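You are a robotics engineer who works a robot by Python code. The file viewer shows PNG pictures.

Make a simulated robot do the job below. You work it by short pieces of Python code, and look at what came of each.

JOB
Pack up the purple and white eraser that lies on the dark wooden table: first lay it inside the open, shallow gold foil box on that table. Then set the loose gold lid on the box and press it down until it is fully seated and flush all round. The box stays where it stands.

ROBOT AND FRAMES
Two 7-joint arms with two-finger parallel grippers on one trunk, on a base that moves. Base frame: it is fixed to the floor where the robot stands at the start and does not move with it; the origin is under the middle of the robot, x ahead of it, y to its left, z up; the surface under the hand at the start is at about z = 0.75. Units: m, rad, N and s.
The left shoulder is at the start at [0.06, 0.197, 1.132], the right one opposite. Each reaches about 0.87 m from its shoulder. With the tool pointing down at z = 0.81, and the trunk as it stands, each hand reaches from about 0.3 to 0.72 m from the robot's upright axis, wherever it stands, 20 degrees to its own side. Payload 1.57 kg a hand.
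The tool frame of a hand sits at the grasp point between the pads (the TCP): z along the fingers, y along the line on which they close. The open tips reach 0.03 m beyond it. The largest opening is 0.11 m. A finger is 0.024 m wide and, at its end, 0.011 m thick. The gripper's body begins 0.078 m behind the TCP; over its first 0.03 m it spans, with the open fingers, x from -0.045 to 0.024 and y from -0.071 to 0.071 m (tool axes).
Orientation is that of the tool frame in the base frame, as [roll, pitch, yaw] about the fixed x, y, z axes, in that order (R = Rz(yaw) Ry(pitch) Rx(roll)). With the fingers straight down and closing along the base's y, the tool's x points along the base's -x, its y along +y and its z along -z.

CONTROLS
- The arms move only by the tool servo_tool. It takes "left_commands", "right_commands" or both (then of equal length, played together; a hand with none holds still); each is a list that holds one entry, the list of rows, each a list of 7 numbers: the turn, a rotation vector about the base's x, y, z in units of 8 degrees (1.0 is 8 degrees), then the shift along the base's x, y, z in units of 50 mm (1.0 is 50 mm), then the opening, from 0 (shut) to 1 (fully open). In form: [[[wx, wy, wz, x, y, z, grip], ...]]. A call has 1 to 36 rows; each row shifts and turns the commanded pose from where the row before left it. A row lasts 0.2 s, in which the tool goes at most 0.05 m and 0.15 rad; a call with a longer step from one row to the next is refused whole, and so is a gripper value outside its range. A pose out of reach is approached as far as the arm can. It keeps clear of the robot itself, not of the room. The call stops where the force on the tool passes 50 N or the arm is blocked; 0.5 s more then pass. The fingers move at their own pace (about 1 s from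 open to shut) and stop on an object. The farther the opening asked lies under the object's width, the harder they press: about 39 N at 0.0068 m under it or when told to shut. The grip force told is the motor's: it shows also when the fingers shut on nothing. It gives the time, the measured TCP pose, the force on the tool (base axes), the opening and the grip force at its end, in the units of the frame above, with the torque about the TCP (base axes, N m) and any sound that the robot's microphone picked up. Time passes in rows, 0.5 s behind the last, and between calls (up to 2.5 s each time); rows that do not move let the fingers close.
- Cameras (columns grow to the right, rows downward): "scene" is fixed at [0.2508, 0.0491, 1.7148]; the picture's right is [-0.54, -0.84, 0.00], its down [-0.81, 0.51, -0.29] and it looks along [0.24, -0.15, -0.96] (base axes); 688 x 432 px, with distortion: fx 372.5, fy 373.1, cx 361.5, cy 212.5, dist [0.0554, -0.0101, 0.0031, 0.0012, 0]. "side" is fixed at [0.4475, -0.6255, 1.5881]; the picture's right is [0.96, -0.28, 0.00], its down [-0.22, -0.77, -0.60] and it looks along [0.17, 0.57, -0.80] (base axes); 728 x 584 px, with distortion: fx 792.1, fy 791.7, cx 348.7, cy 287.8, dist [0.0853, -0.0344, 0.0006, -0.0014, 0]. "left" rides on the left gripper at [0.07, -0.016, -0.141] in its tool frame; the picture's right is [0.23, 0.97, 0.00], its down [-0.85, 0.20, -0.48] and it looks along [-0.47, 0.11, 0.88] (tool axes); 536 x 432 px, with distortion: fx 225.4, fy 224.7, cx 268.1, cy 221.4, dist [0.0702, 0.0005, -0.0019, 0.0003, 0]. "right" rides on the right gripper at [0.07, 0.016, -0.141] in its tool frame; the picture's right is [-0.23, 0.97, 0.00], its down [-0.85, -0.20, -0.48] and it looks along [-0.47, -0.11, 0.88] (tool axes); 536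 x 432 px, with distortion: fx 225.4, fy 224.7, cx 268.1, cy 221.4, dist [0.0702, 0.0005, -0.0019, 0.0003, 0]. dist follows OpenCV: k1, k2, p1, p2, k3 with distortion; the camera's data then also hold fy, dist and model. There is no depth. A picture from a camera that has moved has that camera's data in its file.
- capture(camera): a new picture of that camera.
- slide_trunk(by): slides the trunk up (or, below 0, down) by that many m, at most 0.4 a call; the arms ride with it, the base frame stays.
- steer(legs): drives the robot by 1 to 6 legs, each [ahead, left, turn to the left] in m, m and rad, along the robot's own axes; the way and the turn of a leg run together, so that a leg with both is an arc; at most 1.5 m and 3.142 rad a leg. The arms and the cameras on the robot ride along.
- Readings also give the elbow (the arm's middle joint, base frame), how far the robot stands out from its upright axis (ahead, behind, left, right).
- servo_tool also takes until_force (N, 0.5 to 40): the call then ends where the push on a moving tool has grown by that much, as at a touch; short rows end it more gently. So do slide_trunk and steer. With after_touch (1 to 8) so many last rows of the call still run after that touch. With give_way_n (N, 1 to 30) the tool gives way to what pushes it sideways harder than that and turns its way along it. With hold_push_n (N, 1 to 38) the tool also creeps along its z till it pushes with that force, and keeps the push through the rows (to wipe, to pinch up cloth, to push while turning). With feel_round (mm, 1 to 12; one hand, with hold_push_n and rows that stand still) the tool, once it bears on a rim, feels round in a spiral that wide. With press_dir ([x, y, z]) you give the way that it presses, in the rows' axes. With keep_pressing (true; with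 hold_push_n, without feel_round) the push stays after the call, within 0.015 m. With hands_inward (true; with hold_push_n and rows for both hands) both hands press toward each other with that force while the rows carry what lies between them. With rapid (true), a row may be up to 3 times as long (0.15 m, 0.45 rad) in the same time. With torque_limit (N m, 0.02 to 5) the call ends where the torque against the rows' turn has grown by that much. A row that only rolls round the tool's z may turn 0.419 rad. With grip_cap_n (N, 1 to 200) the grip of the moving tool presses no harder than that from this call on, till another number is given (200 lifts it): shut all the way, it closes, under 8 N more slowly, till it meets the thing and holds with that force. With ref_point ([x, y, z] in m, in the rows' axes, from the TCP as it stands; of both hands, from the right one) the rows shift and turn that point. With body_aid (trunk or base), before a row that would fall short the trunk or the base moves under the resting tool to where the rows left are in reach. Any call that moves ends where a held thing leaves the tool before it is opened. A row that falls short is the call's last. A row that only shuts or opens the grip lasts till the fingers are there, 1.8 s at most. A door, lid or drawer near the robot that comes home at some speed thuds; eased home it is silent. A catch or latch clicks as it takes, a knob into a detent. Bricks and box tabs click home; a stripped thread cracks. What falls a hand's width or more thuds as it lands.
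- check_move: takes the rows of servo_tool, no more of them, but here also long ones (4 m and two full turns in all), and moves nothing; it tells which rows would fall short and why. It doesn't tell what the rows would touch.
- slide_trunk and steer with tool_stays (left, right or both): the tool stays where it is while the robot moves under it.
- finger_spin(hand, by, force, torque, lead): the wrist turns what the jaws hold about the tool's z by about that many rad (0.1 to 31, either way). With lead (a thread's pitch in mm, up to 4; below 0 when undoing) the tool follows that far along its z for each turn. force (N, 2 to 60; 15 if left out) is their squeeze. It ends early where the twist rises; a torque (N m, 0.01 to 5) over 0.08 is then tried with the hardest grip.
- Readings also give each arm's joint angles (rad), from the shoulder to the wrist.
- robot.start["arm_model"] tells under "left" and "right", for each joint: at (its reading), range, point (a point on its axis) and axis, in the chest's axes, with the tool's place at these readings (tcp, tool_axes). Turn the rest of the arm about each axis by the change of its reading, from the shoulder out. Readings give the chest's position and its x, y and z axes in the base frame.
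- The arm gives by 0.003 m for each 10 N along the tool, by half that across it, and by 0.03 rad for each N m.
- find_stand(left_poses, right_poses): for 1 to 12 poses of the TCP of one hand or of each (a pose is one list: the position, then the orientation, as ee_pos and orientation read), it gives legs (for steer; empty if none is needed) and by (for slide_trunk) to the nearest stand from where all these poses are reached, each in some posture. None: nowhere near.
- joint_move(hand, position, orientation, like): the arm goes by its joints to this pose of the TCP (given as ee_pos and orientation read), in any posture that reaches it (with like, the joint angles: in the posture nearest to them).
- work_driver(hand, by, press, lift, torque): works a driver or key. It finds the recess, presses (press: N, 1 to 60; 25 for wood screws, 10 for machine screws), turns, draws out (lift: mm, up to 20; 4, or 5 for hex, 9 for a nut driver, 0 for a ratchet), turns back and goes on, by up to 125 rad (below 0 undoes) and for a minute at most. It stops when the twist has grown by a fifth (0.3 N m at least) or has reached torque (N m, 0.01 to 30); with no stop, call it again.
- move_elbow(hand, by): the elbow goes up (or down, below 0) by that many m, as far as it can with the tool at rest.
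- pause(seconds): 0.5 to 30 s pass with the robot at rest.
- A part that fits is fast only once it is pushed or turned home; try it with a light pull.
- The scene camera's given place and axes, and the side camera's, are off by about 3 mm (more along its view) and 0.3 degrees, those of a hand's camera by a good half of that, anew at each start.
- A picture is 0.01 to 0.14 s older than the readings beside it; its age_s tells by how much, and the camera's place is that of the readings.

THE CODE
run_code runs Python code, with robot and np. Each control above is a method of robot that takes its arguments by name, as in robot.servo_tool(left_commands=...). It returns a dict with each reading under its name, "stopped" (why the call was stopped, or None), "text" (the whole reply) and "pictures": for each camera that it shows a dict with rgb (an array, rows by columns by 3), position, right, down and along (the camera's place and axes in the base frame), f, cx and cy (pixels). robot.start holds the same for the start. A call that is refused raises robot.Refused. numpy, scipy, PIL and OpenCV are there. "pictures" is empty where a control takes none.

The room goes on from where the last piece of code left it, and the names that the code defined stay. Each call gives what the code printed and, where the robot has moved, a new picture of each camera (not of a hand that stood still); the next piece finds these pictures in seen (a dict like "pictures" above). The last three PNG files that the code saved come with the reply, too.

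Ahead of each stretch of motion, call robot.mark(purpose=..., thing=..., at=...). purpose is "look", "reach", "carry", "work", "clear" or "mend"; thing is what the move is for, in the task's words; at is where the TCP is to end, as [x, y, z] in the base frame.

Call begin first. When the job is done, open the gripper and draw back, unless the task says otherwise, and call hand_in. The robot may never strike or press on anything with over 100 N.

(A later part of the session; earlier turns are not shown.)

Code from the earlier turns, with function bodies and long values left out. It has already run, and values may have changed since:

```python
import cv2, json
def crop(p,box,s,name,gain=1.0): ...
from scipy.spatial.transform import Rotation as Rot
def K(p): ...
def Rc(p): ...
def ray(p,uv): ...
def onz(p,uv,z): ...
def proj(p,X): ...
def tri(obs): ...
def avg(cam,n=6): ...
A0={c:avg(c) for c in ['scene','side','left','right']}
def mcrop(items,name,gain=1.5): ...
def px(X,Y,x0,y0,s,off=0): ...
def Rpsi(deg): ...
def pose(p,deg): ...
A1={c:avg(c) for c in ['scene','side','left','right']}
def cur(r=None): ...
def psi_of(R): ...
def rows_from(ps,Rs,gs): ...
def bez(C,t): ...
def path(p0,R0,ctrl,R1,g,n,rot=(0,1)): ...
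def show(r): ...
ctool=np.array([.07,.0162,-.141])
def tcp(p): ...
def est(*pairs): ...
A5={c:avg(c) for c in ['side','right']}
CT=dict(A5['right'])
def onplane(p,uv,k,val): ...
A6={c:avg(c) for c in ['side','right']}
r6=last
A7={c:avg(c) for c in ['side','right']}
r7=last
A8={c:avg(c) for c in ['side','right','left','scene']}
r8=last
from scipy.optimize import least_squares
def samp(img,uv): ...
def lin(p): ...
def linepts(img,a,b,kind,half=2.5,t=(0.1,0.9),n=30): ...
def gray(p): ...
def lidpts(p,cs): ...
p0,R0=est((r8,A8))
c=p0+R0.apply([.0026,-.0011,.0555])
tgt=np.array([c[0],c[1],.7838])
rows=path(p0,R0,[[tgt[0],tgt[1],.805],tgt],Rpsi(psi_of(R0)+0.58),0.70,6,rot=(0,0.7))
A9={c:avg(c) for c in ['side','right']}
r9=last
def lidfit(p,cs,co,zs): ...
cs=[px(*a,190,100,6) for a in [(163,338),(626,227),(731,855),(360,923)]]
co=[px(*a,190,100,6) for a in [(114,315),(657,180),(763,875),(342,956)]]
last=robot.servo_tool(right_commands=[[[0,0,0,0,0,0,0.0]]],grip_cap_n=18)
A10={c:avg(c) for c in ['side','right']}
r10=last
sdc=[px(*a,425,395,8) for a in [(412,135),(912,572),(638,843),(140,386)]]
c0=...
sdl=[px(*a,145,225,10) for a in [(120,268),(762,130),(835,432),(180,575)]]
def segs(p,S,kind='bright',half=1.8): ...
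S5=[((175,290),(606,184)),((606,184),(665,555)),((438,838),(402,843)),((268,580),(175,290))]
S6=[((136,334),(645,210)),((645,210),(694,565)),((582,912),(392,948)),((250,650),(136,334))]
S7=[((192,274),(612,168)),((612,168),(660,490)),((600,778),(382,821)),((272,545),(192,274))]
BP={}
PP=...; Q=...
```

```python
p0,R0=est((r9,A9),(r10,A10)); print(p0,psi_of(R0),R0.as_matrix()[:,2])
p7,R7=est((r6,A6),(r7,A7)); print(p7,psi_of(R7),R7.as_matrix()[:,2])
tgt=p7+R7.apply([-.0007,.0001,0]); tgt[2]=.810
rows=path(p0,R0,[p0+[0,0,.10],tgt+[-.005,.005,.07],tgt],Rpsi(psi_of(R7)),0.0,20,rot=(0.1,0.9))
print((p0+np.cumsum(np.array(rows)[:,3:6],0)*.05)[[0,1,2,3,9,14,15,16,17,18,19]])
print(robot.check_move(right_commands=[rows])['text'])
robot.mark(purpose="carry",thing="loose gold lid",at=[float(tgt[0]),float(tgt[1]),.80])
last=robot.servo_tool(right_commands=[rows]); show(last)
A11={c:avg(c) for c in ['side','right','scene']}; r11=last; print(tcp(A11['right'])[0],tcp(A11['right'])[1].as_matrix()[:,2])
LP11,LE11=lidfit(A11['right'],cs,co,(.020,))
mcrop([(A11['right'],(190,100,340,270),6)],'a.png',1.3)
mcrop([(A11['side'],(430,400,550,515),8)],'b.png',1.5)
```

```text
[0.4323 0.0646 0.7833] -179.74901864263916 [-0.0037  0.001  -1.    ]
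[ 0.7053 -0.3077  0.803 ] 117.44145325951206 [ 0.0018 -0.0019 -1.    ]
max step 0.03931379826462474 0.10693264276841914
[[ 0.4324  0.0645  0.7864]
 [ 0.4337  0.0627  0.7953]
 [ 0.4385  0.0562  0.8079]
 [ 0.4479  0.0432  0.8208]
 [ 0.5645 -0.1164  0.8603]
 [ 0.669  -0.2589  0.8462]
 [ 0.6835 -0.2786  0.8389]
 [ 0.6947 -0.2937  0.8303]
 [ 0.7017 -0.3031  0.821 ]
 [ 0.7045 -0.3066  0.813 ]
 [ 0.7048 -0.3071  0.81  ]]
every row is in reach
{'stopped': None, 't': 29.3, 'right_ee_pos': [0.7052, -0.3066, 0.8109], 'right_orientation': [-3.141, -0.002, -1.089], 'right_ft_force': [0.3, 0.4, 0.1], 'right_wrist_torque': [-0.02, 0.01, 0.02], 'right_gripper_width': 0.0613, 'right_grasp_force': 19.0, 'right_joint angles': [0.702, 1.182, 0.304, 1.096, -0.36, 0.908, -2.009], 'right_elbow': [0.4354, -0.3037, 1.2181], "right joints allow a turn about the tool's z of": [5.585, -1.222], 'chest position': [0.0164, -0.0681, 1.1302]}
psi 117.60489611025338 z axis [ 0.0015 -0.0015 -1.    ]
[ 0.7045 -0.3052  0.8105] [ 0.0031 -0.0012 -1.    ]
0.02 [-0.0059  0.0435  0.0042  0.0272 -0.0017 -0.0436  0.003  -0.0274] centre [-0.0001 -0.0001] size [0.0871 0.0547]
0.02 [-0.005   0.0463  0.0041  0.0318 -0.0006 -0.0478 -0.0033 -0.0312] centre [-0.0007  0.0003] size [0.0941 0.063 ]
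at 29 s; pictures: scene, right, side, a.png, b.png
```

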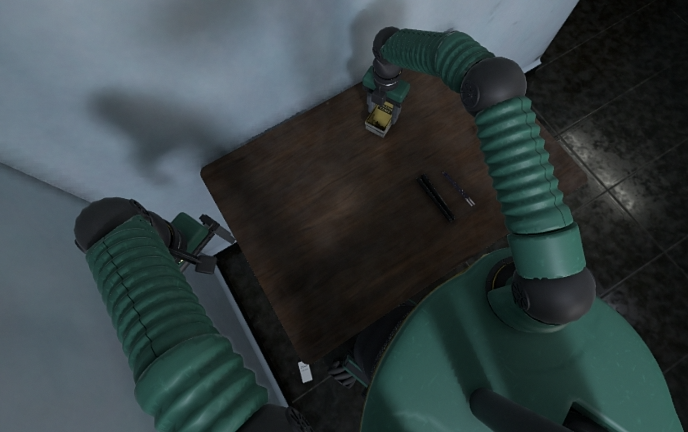

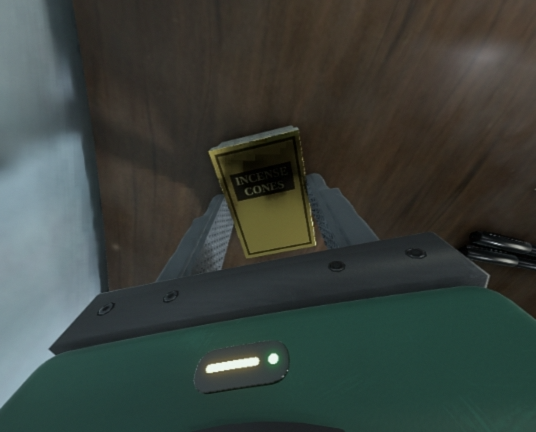

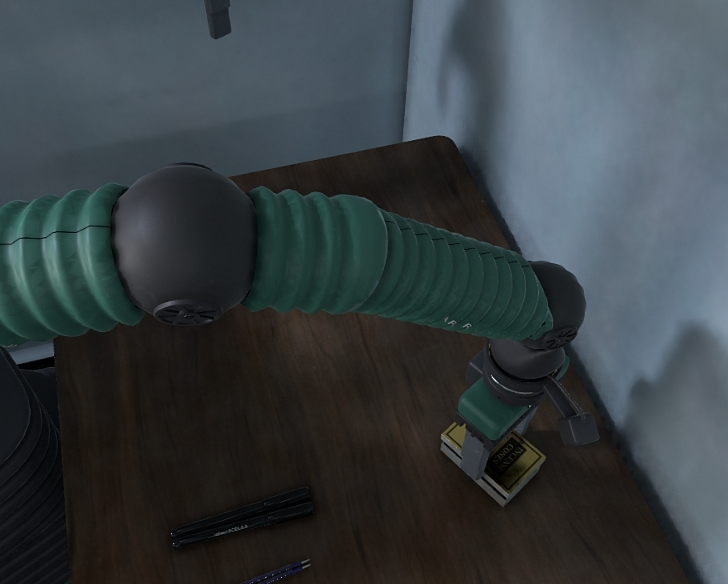

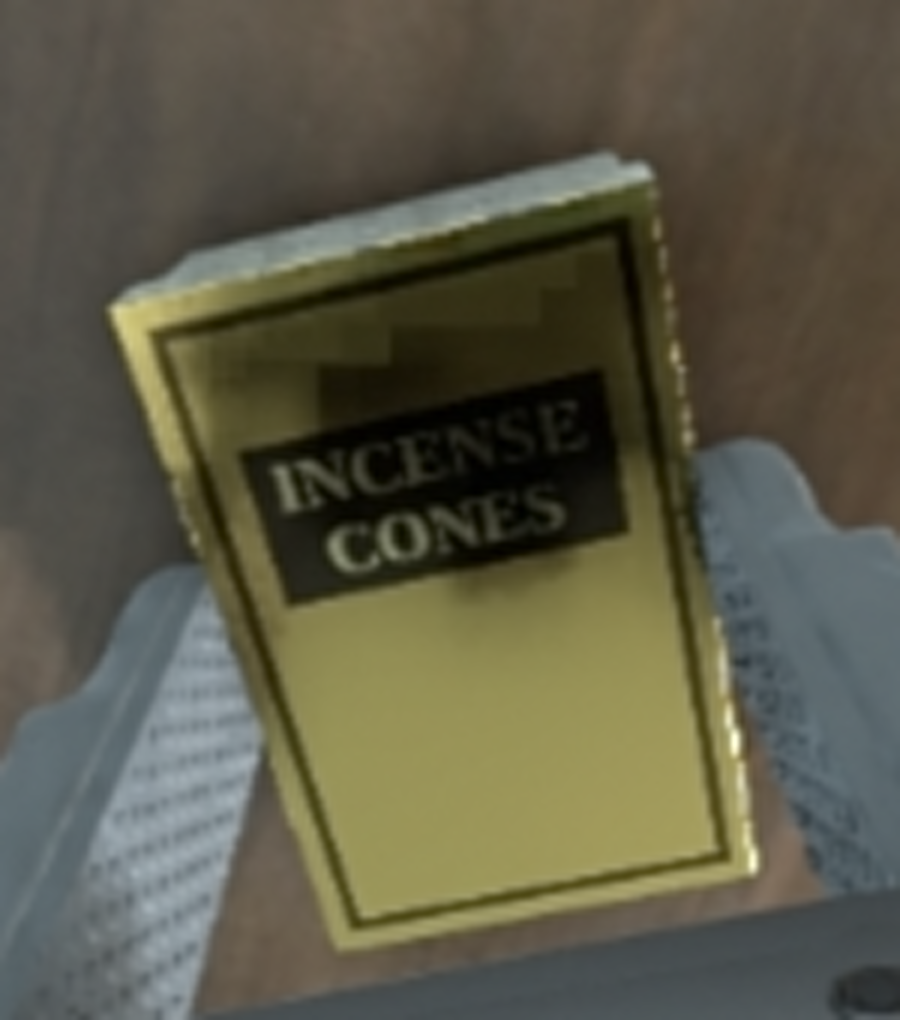

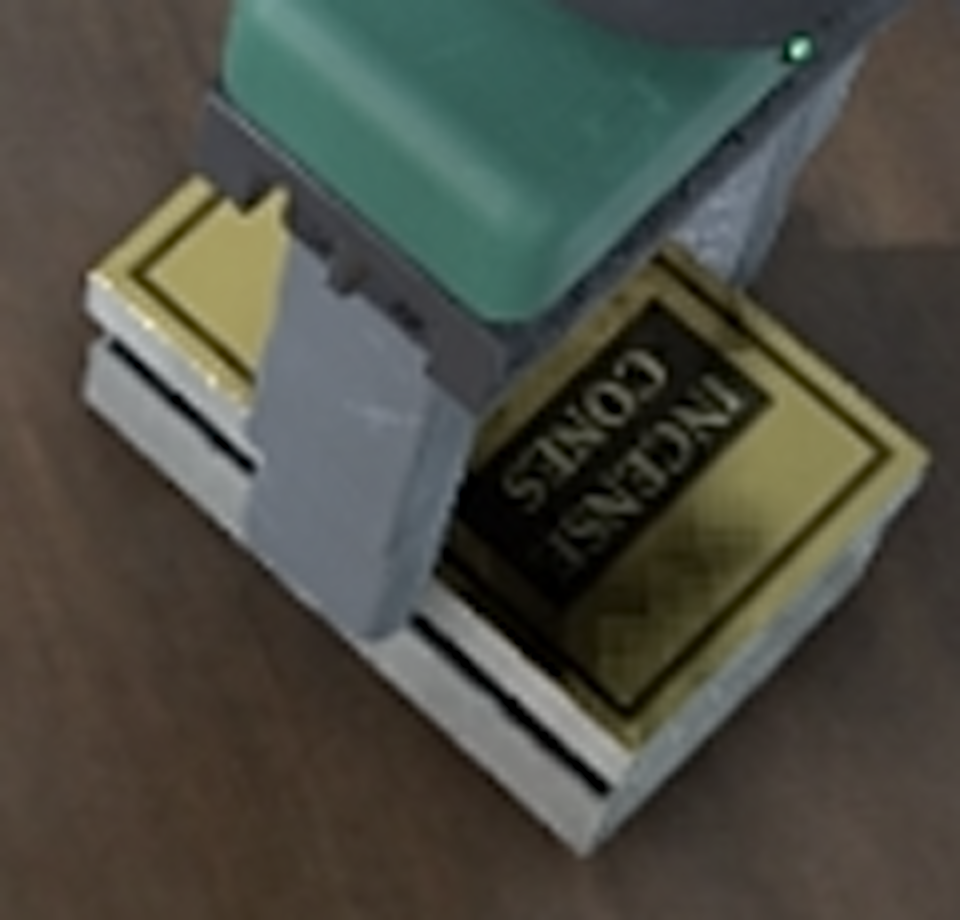

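```python
from scipy.ndimage import gaussian_filter
def hp(p):
    g=np.log(gray(p)+3); h=gaussian_filter(g,.8)-gaussian_filter(g,3.5); return h/np.sqrt(gaussian_filter(h*h,12)+1e-5)
mask=np.zeros((432,536),np.uint8)
cv2.fillPoly(mask,[np.array([(100,12),(520,12),(520,175),(505,215),(400,222),(360,175),(325,160),(315,100),(195,120),(195,185),(165,225),(140,275),(118,275),(112,150)])],1)
def register(Aa,za,Ab,dz0):
    ha,hb=hp(Aa['right']),hp(Ab['right'])
    v,u=np.nonzero(mask);u=u[::3];v=v[::3]
    n=cv2.undistortPointsIter(np.c_[u,v].astype(float)[:,None],K(CT),np.array(CT['dist']),None,None,(3,50,1e-9))[:,0]
    d=np.c_[n,np.ones(len(n))]@Rc(CT); X=ctool+d*((za-ctool[2])/d[:,2:3])
    def uvf(x): return proj(CT,Rot.from_rotvec(x[:3]).apply(X)+x[3:])
    x=np.array([0,0,0,0,0,dz0]);w=np.round(uvf(x)).astype(int)
    ok=(w[:,0]>0)&(w[:,0]<535)&(w[:,1]>0)&(w[:,1]<431); ok[ok]=mask[w[ok,1],w[ok,0]]>0
    X=X[ok]
    for sg in (2,0):
        a=(gaussian_filter(ha,sg) if sg else ha)[v[ok],u[ok]]; b=gaussian_filter(hb,sg) if sg else hb
        s=least_squares(lambda x:samp(b,uvf(x*1e-3))-a,x*1e3,loss='soft_l1',f_scale=.4); x=s.x*1e-3
    return x,np.corrcoef(a,samp(b,uvf(x)))[0,1]
refs=[(A5,.0632,.8143,[-.0013,-.0012,.0462],.0043),(A6,.034,.785,[-.0009,.0002,.017],.0035),(A7,.070,.8212,[-.0007,-.0001,.053],.003)]
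def boxnow(Ab,zb):
    for Aa,za,zt,c,yaw in refs:
        x,cc=register(Aa,za,Ab,zb-zt); print('x(mm,mrad)',np.round(x*1e3,2),'corr',round(cc,2),'box centre mm',np.round((Rot.from_rotvec(x[:3]).apply(c)+x[3:])*1e3,2),'yaw',round(yaw+x[2],4))
boxnow(A11,.8105)
for z in (.058,.060): print([onplane(CT,px(*a,190,100,6),2,z) for a in [(190,252),(612,150)]])
print([onplane(CT,px(*a,190,100,6),2,.0323) for a in [(127,289),(644,161)]])
```

```text
x(mm,mrad) [ 0.12  0.35  1.44  1.45  1.81 -3.91] corr 0.94 box centre mm [ 0.17  0.6  42.29] yaw 0.0057
x(mm,mrad) [ 0.12  0.42  1.85  1.13  0.48 25.24] corr 0.93 box centre mm [ 0.24  0.68 42.24] yaw 0.0054
x(mm,mrad) [ -2.01  -2.45   2.54   1.04  -0.02 -10.75] corr 0.94 box centre mm [ 0.21 -0.01 42.25] yaw 0.0055
[array([ 0.047 , -0.0292,  0.058 ]), array([0.0466, 0.0302, 0.058 ])]
[array([ 0.0468, -0.0297,  0.06  ]), array([0.0463, 0.0303, 0.06  ])]
[array([ 0.0476, -0.0323,  0.0323]), array([0.0476, 0.0318, 0.0323])]
at 29 s; pictures: none, as the robot has not moved
```

```python
Rb=Rpsi(117.5)
def trow(dx,dy,dz,wz=0,g=0.0,wx=0,wy=0):
    return [float(v) for v in list(Rb.apply([wx,wy,wz])/np.radians(8))+list(Rb.apply([dx,dy,dz])*1e-3/.05)+[g]]
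rows=[trow(.15,.05,2,.0008),trow(.15,.05,3,.0008),trow(0,0,2),trow(0,0,1)]
robot.mark(purpose="carry",thing="loose gold lid",at=[.705,-.3065,.80])
last=robot.servo_tool(right_commands=[rows],until_force=3); show(last)
A12={c:avg(c) for c in ['side','right']}; r12=last; print(tcp(A12['right'])[0],tcp(A12['right'])[1].as_matrix()[:,2])
_=lidfit(A12['right'],cs,co,(.020,)); boxnow(A12,.8025)
mcrop([(A12['right'],(190,100,340,270),6)],'a.png',1.3)
mcrop([(A12['side'],(430,400,550,515),8)],'b.png',1.5)
```

```text
{'stopped': None, 't': 30.6, 'right_ee_pos': [0.7053, -0.3061, 0.8013], 'right_orientation': [-3.141, -0.002, -1.089], 'right_ft_force': [-1.1, 0.3, -0.6], 'right_wrist_torque': [0.0, 0.01, -0.03], 'right_gripper_width': 0.0613, 'right_grasp_force': 19.8, 'right_joint angles': [0.698, 1.201, 0.302, 1.084, -0.361, 0.901, -2.009], 'right_elbow': [0.438, -0.3051, 1.2122], "right joints allow a turn about the tool's z of": [5.585, -1.222], 'chest position': [0.0164, -0.0682, 1.1302]}
psi 117.60489611025338 z axis [ 0.0015 -0.0015 -1.    ]
[ 0.7043 -0.3048  0.8021] [ 0.0019 -0.0004 -1.    ]
0.02 [-0.0054  0.0435  0.004   0.0272 -0.0014 -0.0436  0.0028 -0.0274] centre [-0.0001 -0.0001] size [0.0871 0.0547]
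0.02 [-0.0122  0.0466  0.0059  0.0318 -0.0008 -0.0478 -0.0043 -0.0313] centre [-0.0006  0.0003] size [0.0943 0.0631]
x(mm,mrad) [  0.95   0.85   0.97   1.43   1.97 -12.22] corr 0.94 box centre mm [ 0.17  0.72 33.98] yaw 0.0053
x(mm,mrad) [ 0.77  1.07  1.47  1.12  0.59 16.92] corr 0.93 box centre mm [ 0.24  0.77 33.92] yaw 0.005
x(mm,mrad) [ -1.07  -2.     2.12   1.02   0.15 -19.06] corr 0.93 box centre mm [ 0.21  0.11 33.94] yaw 0.0051
at 31 s; pictures: scene, right, side, a.png, b.png
```

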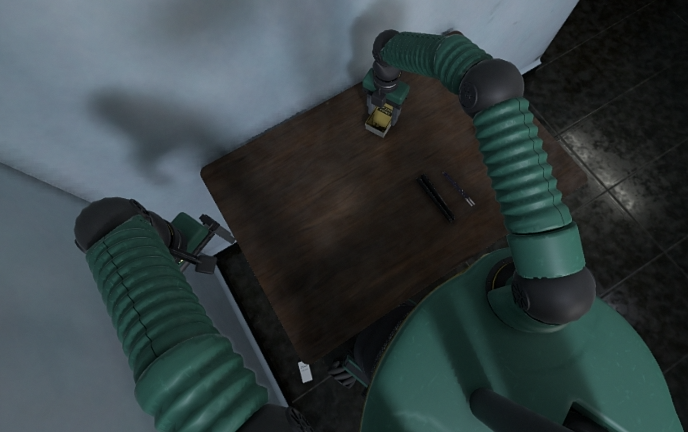

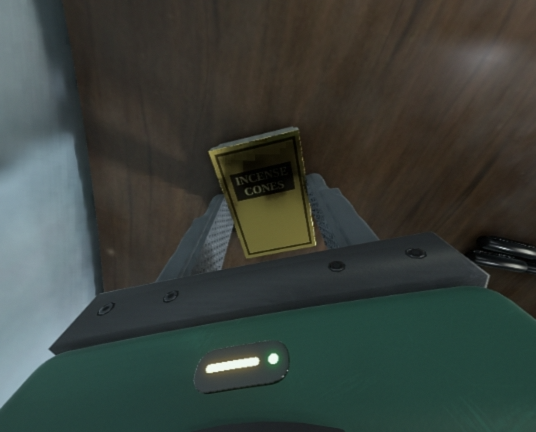

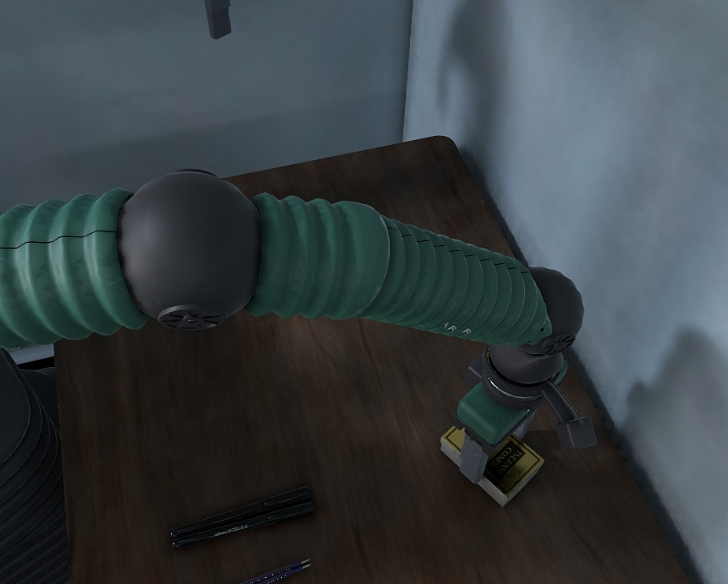

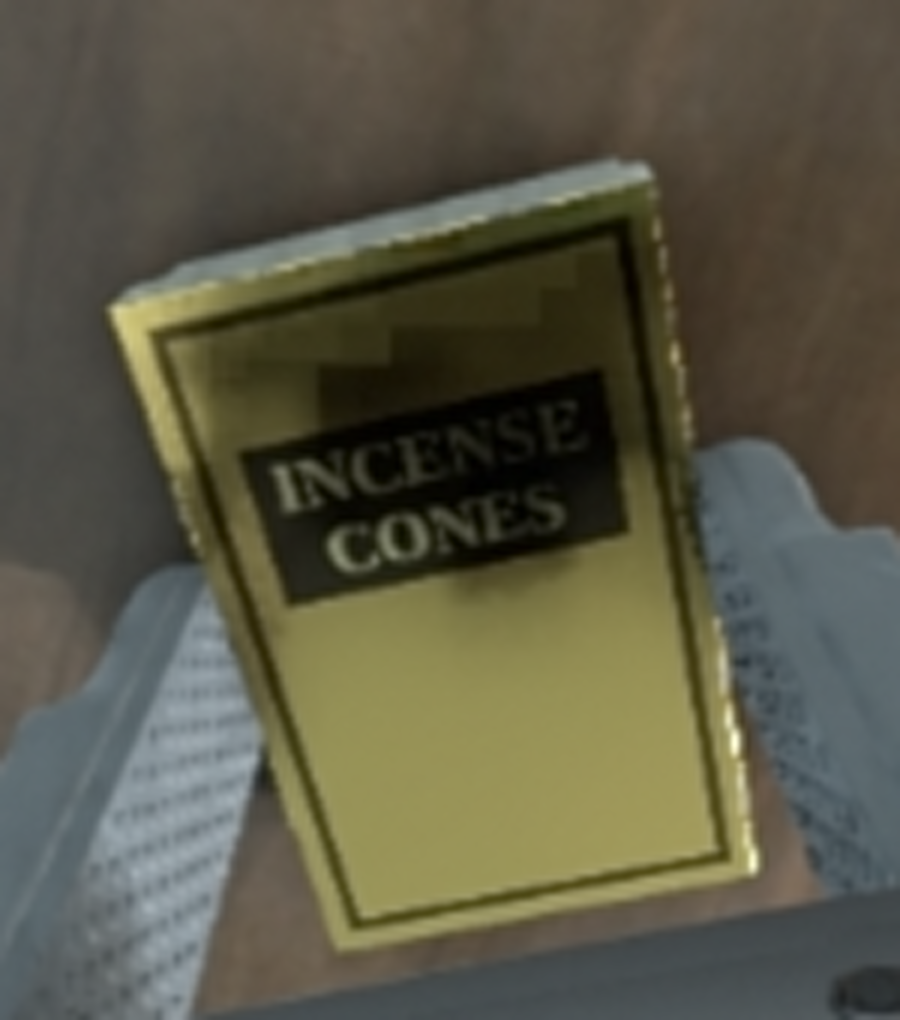

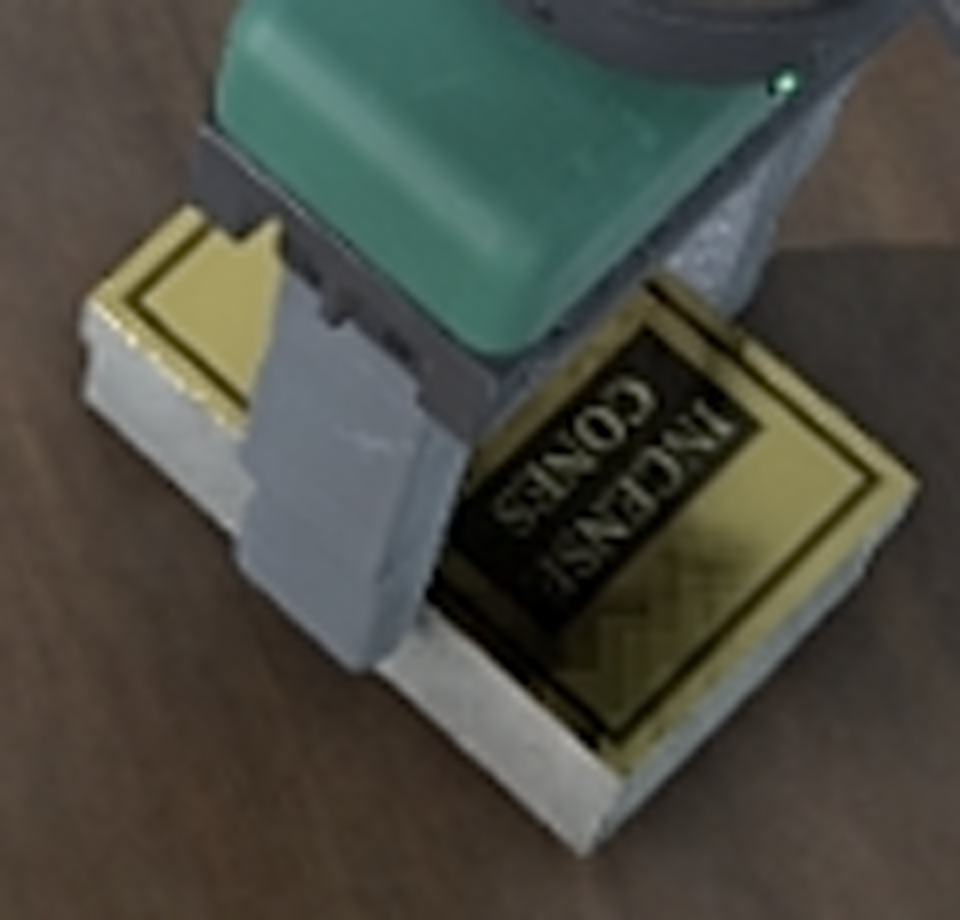

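```python
rows=[trow(.35,.25,.5,.0012),trow(.05,0,.7)]+[trow(0,0,1) for i in range(14)]
robot.mark(purpose="carry",thing="loose gold lid",at=[.705,-.3062,.7895])
last=robot.servo_tool(right_commands=[rows],until_force=8); print(last['text'])
A13={c:avg(c) for c in ['side','right']}; r13=last; print(tcp(A13['right'])[0],tcp(A13['right'])[1].as_matrix()[:,2])
_=lidfit(A13['right'],cs,co,(.020,)); boxnow(A13,est((r13,A13))[0][2])
mcrop([(A13['right'],(190,100,340,270),6)],'a.png',1.3)
mcrop([(A13['side'],(430,400,550,515),8)],'b.png',1.5)
```

```text
t: 33.0
left_ee_pos: [0.5011, 0.2343, 1.0433]
left_orientation: [3.14, -0.002, -2.74]
left_ft_force: [0.9, 0.5, -0.2]
left_wrist_torque: [0.01, -0.03, 0.0]
left_gripper_width: 0.11
left_grasp_force: 0.0
left_joint angles: [-0.206, 0.632, 0.007, 1.292, -0.005, 1.218, 0.213]
left_elbow: [0.2007, 0.1771, 1.3607]
right_ee_pos: [0.7059, -0.3078, 0.7981]
right_orientation: [-3.135, 0.003, -1.097]
right_ft_force: [-1.3, 0.0, 3.0]
right_wrist_torque: [0.13, -0.03, 0.01]
right_gripper_width: 0.0613
right_grasp_force: 19.0
right_joint angles: [0.702, 1.213, 0.302, 1.073, -0.358, 0.899, -2.011]
right_elbow: [0.4351, -0.3056, 1.2075]
right joints allow a turn about the tool's z of: [5.585, -1.222]
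trunk travel left (down, up): [-0.627, 0.363]
robot x, y, heading: [0.0163, -0.0683, 0.399]
stands out: [0.611, 0.324, 0.291, 0.587]
chest position: [0.0165, -0.0675, 1.1299]
chest axes: [[0.9211, 0.3893, -0.0024], [-0.3893, 0.9211, 0.0011], [0.0026, -0.0001, 1.0]]
stopped in row 10 (right hand): the force on the tool changed by as much as was asked; the commanded pose now lies on the row's line, as far along as the tool got
[ 0.7046 -0.306   0.7989] [ 0.0026  0.0037 -1.    ]
0.02 [-0.0051  0.0435  0.0037  0.0273 -0.0013 -0.0436  0.0031 -0.0274] centre [-0.0001 -0.0001] size [0.0871 0.0547]
0.02 [-0.0122  0.0466  0.0062  0.0318 -0.0005 -0.0478 -0.0041 -0.0312] centre [-0.0006  0.0003] size [0.0943 0.063 ]
x(mm,mrad) [ -2.01   5.65  -6.99   0.57   1.7  -15.55] corr 0.94 box centre mm [-0.48  0.6  30.66] yaw -0.0027
x(mm,mrad) [-2.26  5.73 -6.5   0.39  0.41 13.61] corr 0.93 box centre mm [-0.41  0.65 30.62] yaw -0.003
x(mm,mrad) [ -4.09   2.92  -5.84   0.1   -0.14 -22.37] corr 0.93 box centre mm [-0.45 -0.02 30.63] yaw -0.0028
at 33 s; pictures: scene, right, side, a.png, b.png
```

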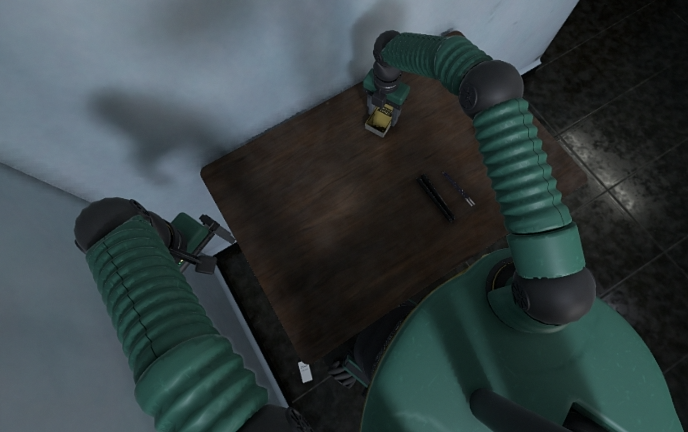

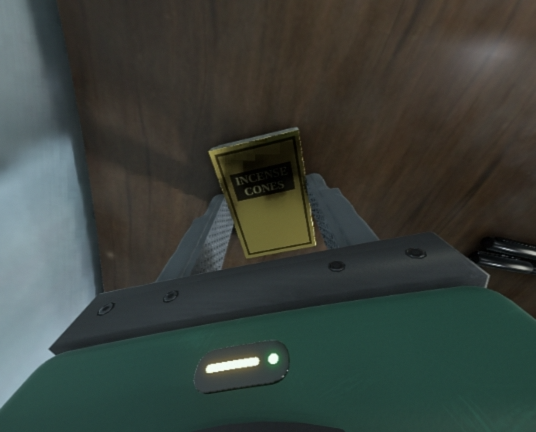

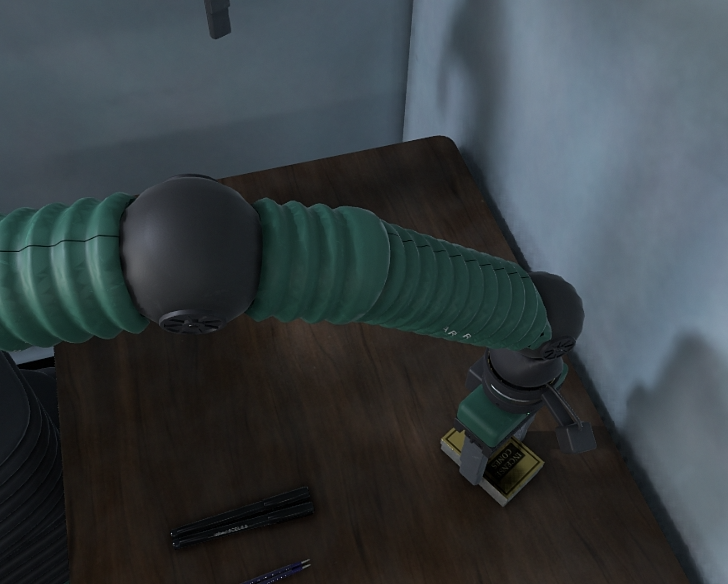

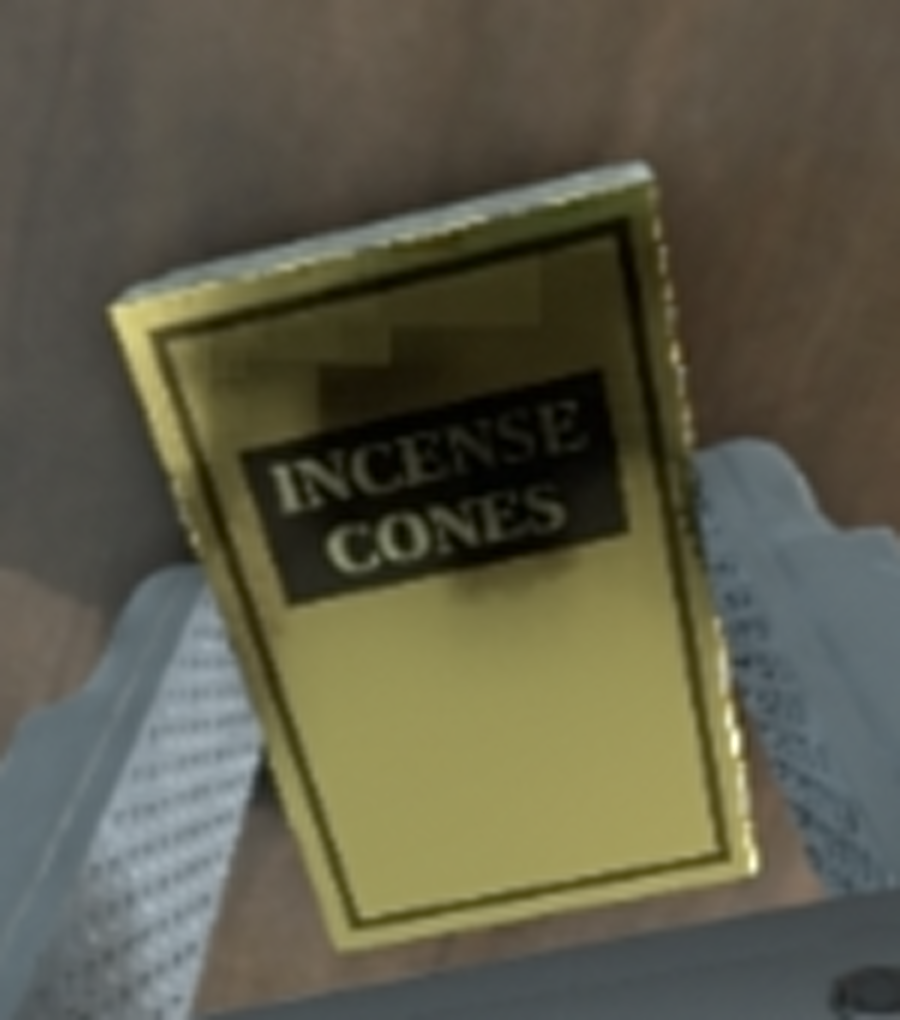

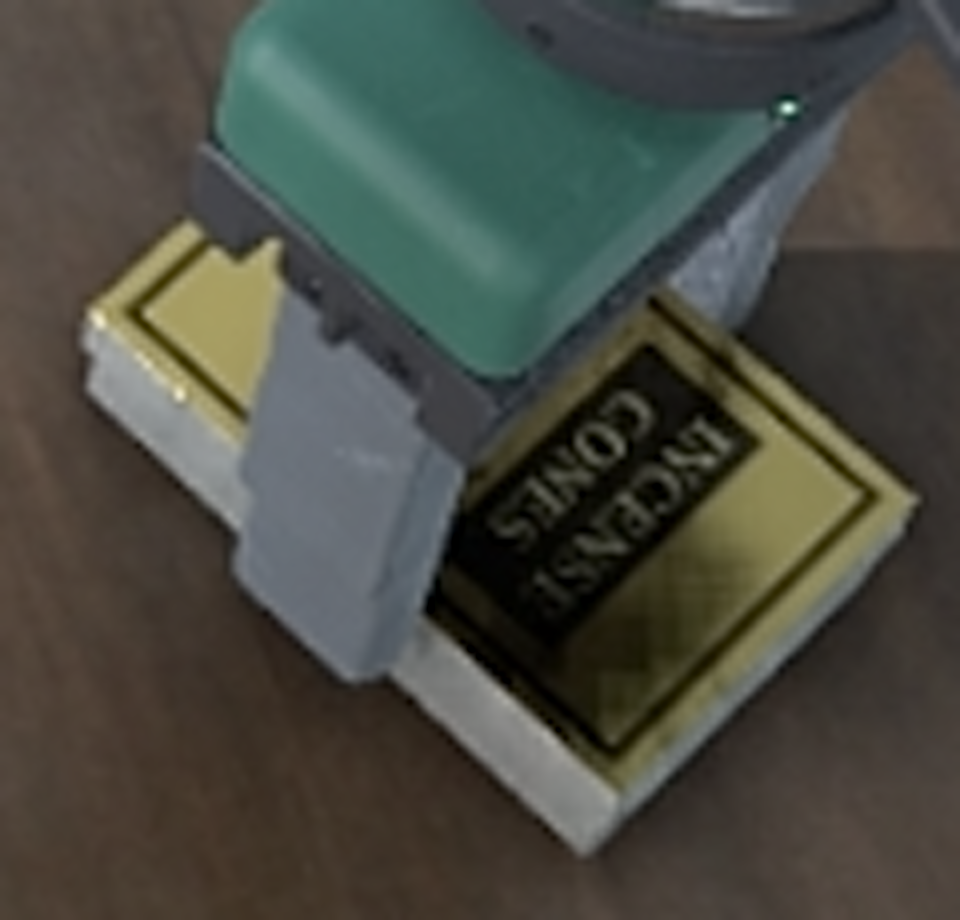

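```python
tx=Rb.apply([1,0,0]);ty=Rb.apply([0,1,0])
def sidefit(A,S,kind,z,half=1.8,t=(0.1,0.9)):
    g=gray(A['side']);out=[]
    for (a,b,ax) in S:
        pts=linepts(g,px(*a,430,400,8),px(*b,430,400,8),kind,half=half,n=25,t=t)
        Q=np.array([onz(A['side'],u,z) for u in pts])-c0;X=Q@tx;Y=Q@ty
        f=np.polyfit(Y,X,1) if ax=='x' else np.polyfit(X,Y,1)
        out.append((ax,round(float((X if ax=='x' else Y).mean()*1e3),2),'at',round(float((Y if ax=='x' else X).mean()*1e3)),'yaw',round(float(-f[0] if ax=='x' else f[0]),4)))
    return out
print('box rim',sidefit(A8,[((872,532),(598,803),'x'),((598,803),(100,346),'y'),((100,346),(372,95),'x'),((372,95),(872,532),'y')],'bright',.768))
print('box outer far',sidefit(A8,[((92,346),(372,88),'x'),((372,88),(880,532),'y')],'up',.768))
for A in (A8,A11,A12,A13): print('box bottom',sidefit(A,[((860,585),(590,852),'x'),((580,855),(410,695),'y'),((235,535),(88,400),'y')],'up',.751))
print('A11',sidefit(A11,[((887,456),(626,714),'x'),((626,714),(470,572),'y'),((250,380),(138,277),'y'),((138,277),(215,205),'x'),((670,268),(887,456),'y')],'dark',.768+.02225))
print('A12',sidefit(A12,[((874,482),(616,738),'x'),((616,738),(465,600),'y'),((243,403),(133,303),'y'),((133,303),(205,235),'x'),((660,295),(874,482),'y')],'dark',.768+.01394))
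print('A13',sidefit(A13,[((872,495),(612,752),'x'),((612,752),(460,610),'y'),((240,412),(134,315),'y'),((134,315),(202,250),'x'),((665,312),(872,495),'y')],'dark',.768+.0106))
# lid wall height from the start picture
g=gray(A0['side'])
pts=linepts(g,px(880,498,145,225,10),px(166,656,145,225,10),'up',half=2)
for z in (.750,.751,.752,.753): print(z,np.mean([onz(A0['side'],u,z)[1] for u in pts]))
PP=lidpts(A0['side'],sdl);print(np.mean([onz(A0['side'],u,.7635)[1] for u in PP[2]])-.0041)
```

```text
box rim [('x', 44.88, 'at', 0, 'yaw', 0.0067), ('y', 28.09, 'at', 0, 'yaw', 0.0071), ('x', -45.89, 'at', -1, 'yaw', 0.0066), ('y', -29.71, 'at', 1, 'yaw', 0.0066)]
box outer far [('x', -46.67, 'at', -1, 'yaw', 0.0056), ('y', -30.58, 'at', 1, 'yaw', 0.0064)]
box bottom [('x', 45.51, 'at', -1, 'yaw', 0.0063), ('y', 28.61, 'at', 29, 'yaw', 0.007), ('y', 28.2, 'at', -32, 'yaw', 0.009)]
box bottom [('x', 45.51, 'at', -1, 'yaw', 0.0058), ('y', 28.62, 'at', 29, 'yaw', 0.0067), ('y', 28.2, 'at', -32, 'yaw', 0.0083)]
box bottom [('x', 45.51, 'at', -1, 'yaw', 0.0063), ('y', 28.61, 'at', 29, 'yaw', 0.0051), ('y', 28.21, 'at', -32, 'yaw', 0.0096)]
box bottom [('x', 45.71, 'at', -1, 'yaw', 0.0184), ('y', 28.3, 'at', 29, 'yaw', 0.0166), ('y', 27.23, 'at', -32, 'yaw', 0.0172)]
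A11 [('x', 42.45, 'at', -1, 'yaw', 0.0073), ('y', 25.86, 'at', 29, 'yaw', 0.0015), ('y', 25.75, 'at', -33, 'yaw', 0.007), ('x', -44.03, 'at', 18, 'yaw', -0.0015), ('y', -28.25, 'at', 24, 'yaw', 0.0017)]
A12 [('x', 42.42, 'at', -1, 'yaw', 0.005), ('y', 25.83, 'at', 29, 'yaw', 0.0026), ('y', 25.66, 'at', -33, 'yaw', 0.0005), ('x', -44.1, 'at', 18, 'yaw', -0.0052), ('y', -28.3, 'at', 24, 'yaw', 0.0015)]
A13 [('x', 43.14, 'at', 0, 'yaw', 0.0113), ('y', 26.29, 'at', 29, 'yaw', 0.024), ('y', 25.48, 'at', -33, 'yaw', 0.0119), ('x', -43.62, 'at', 18, 'yaw', 0.0004), ('y', -27.95, 'at', 25, 'yaw', 0.0163)]
0.75 0.03639079951191906
0.751 0.03560104793154449
0.752 0.03481129635116995
0.753 0.03402154477079538
0.03434366354355587
at 33 s; pictures: none, as the robot has not moved
```

```python
rows=[trow(-.2,-.12,.4) for i in range(7)]+[trow(0,0,.4),trow(0,0,0),trow(0,0,0)]
robot.mark(purpose="work",thing="loose gold lid",at=[.705,-.3055,.7895])
last=robot.servo_tool(right_commands=[rows],until_force=10); show(last); print([l for l in last['text'].split('\n') if 'sound' in l or 'click' in l])
A14={c:avg(c) for c in ['side','right']}; r14=last; print(tcp(A14['right'])[0],tcp(A14['right'])[1].as_matrix()[:,2])
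def look(A,r_):
    _=lidfit(A['right'],cs,co,(.020,)); boxnow(A,est((r_,A))[0][2])
    print('box bottom',sidefit(A,[((860,585),(590,852),'x'),((580,855),(410,695),'y'),((235,535),(88,400),'y')],'up',.751,half=2.2))
    mcrop([(A['right'],(190,100,340,270),6)],'a.png',1.3)
    mcrop([(A['side'],(430,400,550,515),8)],'b.png',1.5)
look(A14,r14)
```

```text
{'stopped': None, 't': 35.2, 'right_ee_pos': [0.7046, -0.3058, 0.7942], 'right_orientation': [3.141, 0.001, -1.098], 'right_ft_force': [-0.7, -0.2, -0.4], 'right_mean force': [0.26, 0.38, -0.21], 'right_wrist_torque': [0.0, -0.04, 0.0], 'right_gripper_width': 0.0613, 'right_grasp_force': 18.5, 'right_joint angles': [0.695, 1.218, 0.298, 1.072, -0.361, 0.895, -2.004], 'right_elbow': [0.4397, -0.3022, 1.2089], "right joints allow a turn about the tool's z of": [5.585, -1.222], 'chest position': [0.0172, -0.068, 1.1314]}
psi 117.08923409463561 z axis [-0.001   0.0006 -1.    ]
[]
[ 0.7033 -0.3059  0.7952] [ 0.0025 -0.0015 -1.    ]
0.02 [-0.0051  0.0435  0.0038  0.0272 -0.0011 -0.0436  0.0029 -0.0274] centre [-0.0001 -0.0001] size [0.0871 0.0547]
0.02 [-0.0149  0.0465  0.0062  0.0318  0.     -0.0478 -0.0037 -0.0313] centre [-0.0006  0.0003] size [0.0942 0.0631]
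x(mm,mrad) [  1.99   2.19  -7.12   1.69   2.2  -19.71] corr 0.93 box centre mm [ 0.48  0.92 26.49] yaw -0.0028
x(mm,mrad) [ 2.08  2.33 -6.78  1.4   0.83  9.42] corr 0.95 box centre mm [ 0.55  1.   26.42] yaw -0.0033
x(mm,mrad) [ -0.01  -0.5   -6.09   1.24   0.41 -26.55] corr 0.93 box centre mm [ 0.51  0.31 26.45] yaw -0.0031
box bottom [('x', 45.01, 'at', -1, 'yaw', 0.016), ('y', 28.51, 'at', 29, 'yaw', 0.0112), ('y', 27.62, 'at', -32, 'yaw', 0.0127)]
at 35 s; pictures: scene, right, side, a.png, b.png
```

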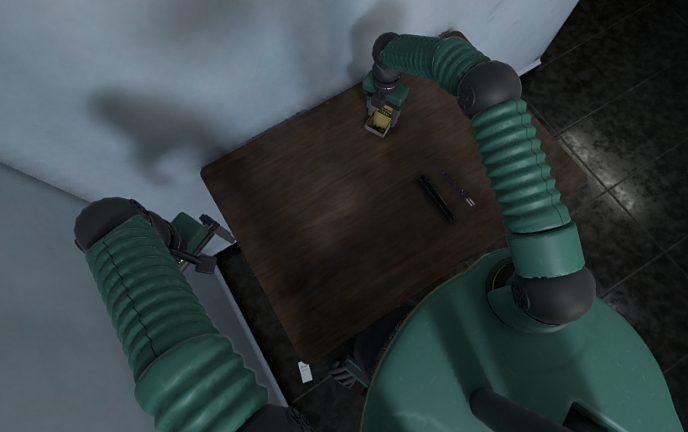

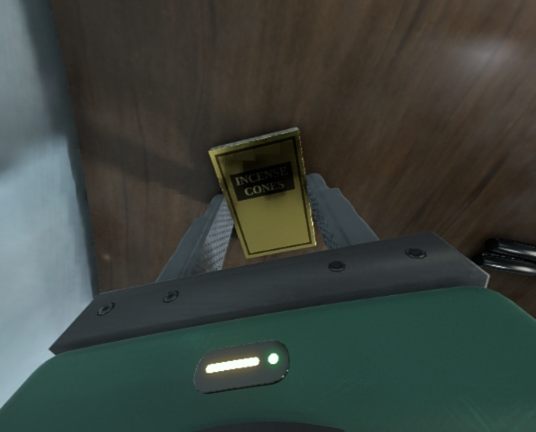

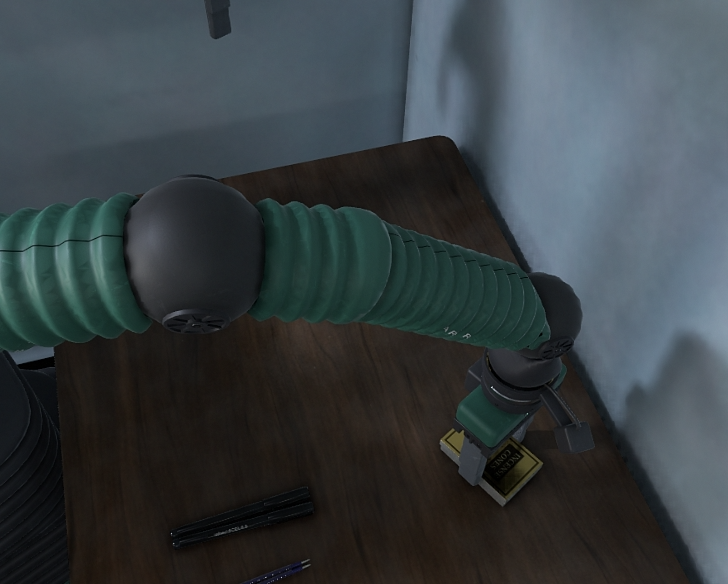

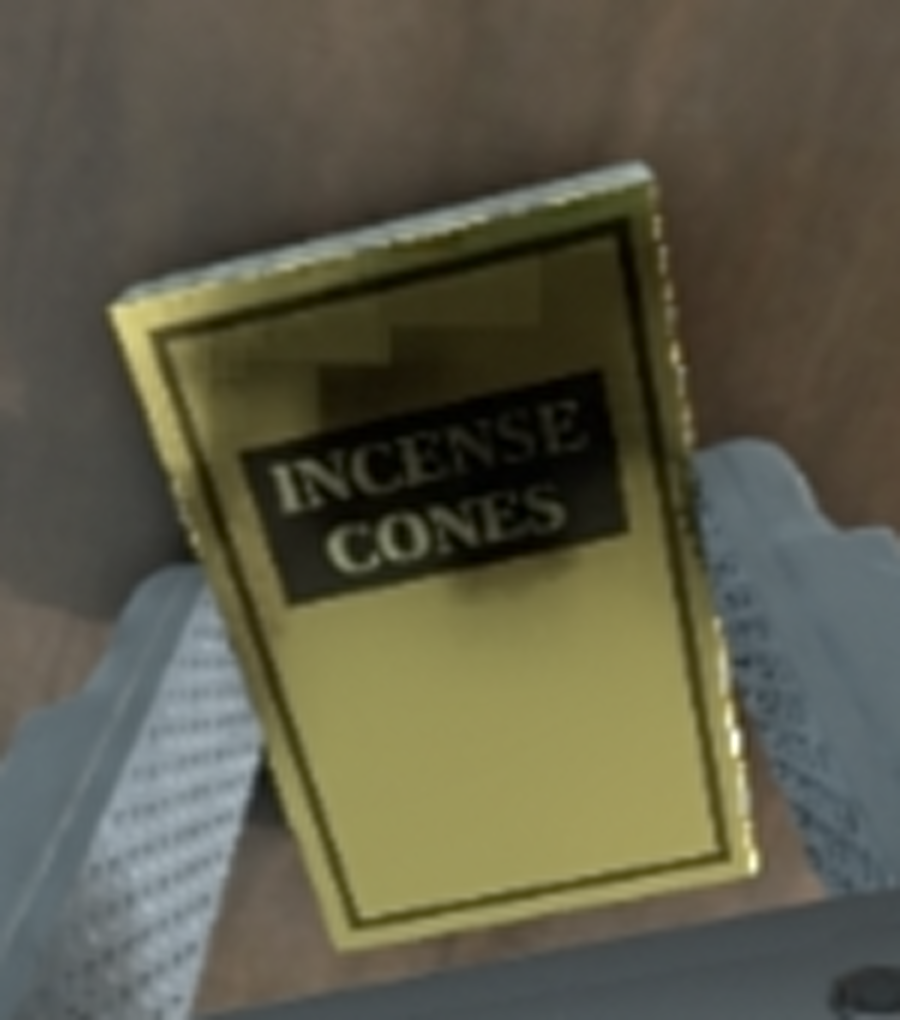

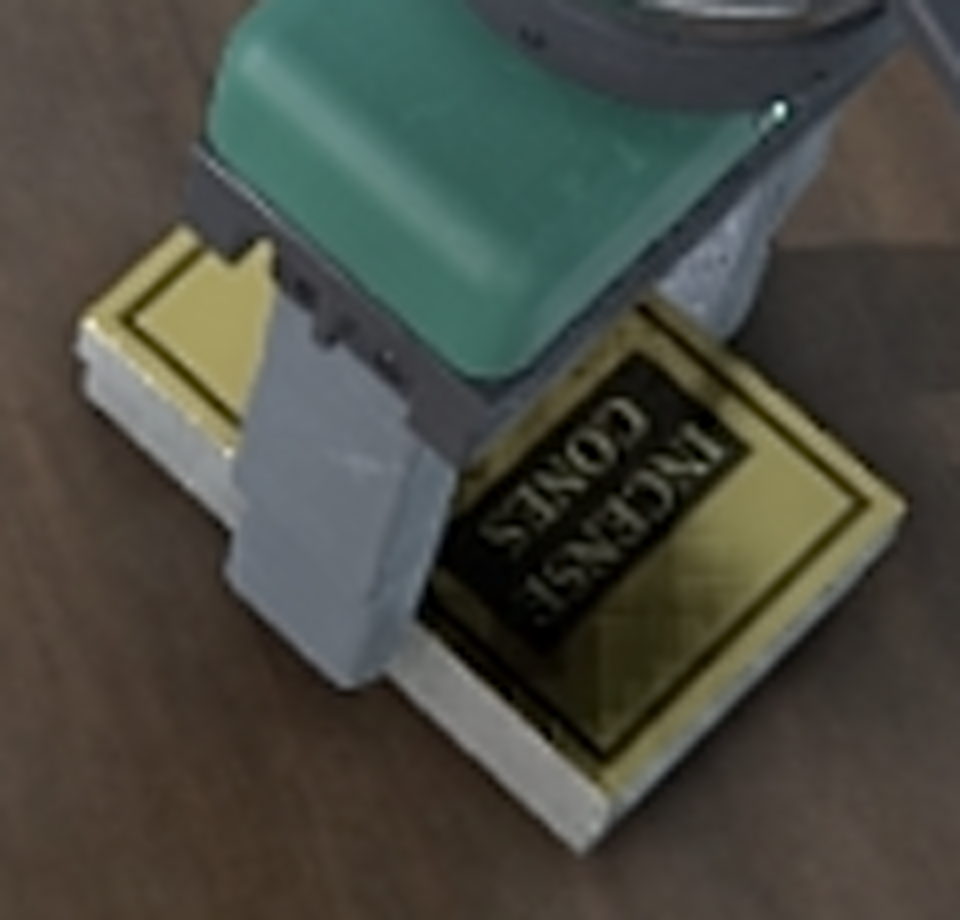

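```python
rows=[trow(0,0,1.5) for i in range(3)]+[trow(0,0,1) for i in range(10)]+[trow(0,0,0),trow(0,0,0)]
robot.mark(purpose="work",thing="loose gold lid",at=[.704,-.306,.7895])
last=robot.servo_tool(right_commands=[rows],until_force=20); print(last['text'])
A15={c:avg(c) for c in ['side','right']}; r15=last; print(tcp(A15['right'])[0],tcp(A15['right'])[1].as_matrix()[:,2])
look(A15,r15)
```

```text
t: 38.4
left_ee_pos: [0.4985, 0.2359, 1.0441]
left_orientation: [3.142, 0.0, -2.74]
left_ft_force: [-0.3, 0.6, 0.8]
left_mean force: [0.01, -0.39, 0.12]
left_wrist_torque: [0.0, -0.03, -0.01]
left_gripper_width: 0.11
left_grasp_force: 0.2
left_joint angles: [-0.206, 0.635, 0.007, 1.288, -0.005, 1.218, 0.213]
left_elbow: [0.2009, 0.1791, 1.3625]
right_ee_pos: [0.705, -0.3072, 0.79]
right_orientation: [-3.137, -0.002, -1.097]
right_ft_force: [0.3, 0.0, 15.5]
right_mean force: [0.29, -0.39, 16.66]
right_wrist_torque: [0.06, 0.14, 0.0]
right_gripper_width: 0.0613
right_grasp_force: 19.1
right_joint angles: [0.693, 1.244, 0.297, 1.045, -0.361, 0.894, -2.007]
right_elbow: [0.4424, -0.3023, 1.1988]
right joints allow a turn about the tool's z of: [5.585, -1.222]
trunk travel left (down, up): [-0.627, 0.363]
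robot x, y, heading: [0.0163, -0.0683, 0.399]
stands out: [0.61, 0.324, 0.291, 0.585]
chest position: [0.014, -0.0656, 1.1316]
chest axes: [[0.9211, 0.3893, -0.0007], [-0.3893, 0.9211, -0.0005], [0.0004, 0.0007, 1.0]]
heard: snap
[ 0.7043 -0.3052  0.7904] [ 0.0029  0.0013 -1.    ]
0.02 [-0.0066  0.0435  0.0039  0.0273 -0.0022 -0.0437  0.0031 -0.0274] centre [-0.0001 -0.0001] size [0.0871 0.0547]
0.02 [-0.0192  0.0468  0.0061  0.0318 -0.0012 -0.0478 -0.0031 -0.0313] centre [-0.0005  0.0003] size [0.0945 0.0631]
x(mm,mrad) [ -1.3    2.17  -7.43   2.07   2.2  -25.37] corr 0.92 box centre mm [ 0.86  1.07 20.84] yaw -0.0031
x(mm,mrad) [-1.27  2.   -6.74  1.79  0.88  3.78] corr 0.95 box centre mm [ 0.92  1.11 20.78] yaw -0.0032
x(mm,mrad) [ -3.28  -0.64  -6.39   1.62   0.38 -32.19] corr 0.92 box centre mm [ 0.89  0.46 20.81] yaw -0.0034
box bottom [('x', 45.07, 'at', -1, 'yaw', 0.0151), ('y', 28.28, 'at', 29, 'yaw', 0.0145), ('y', 27.37, 'at', -32, 'yaw', 0.0164)]
at 38 s; pictures: scene, right, side, a.png, b.png
```

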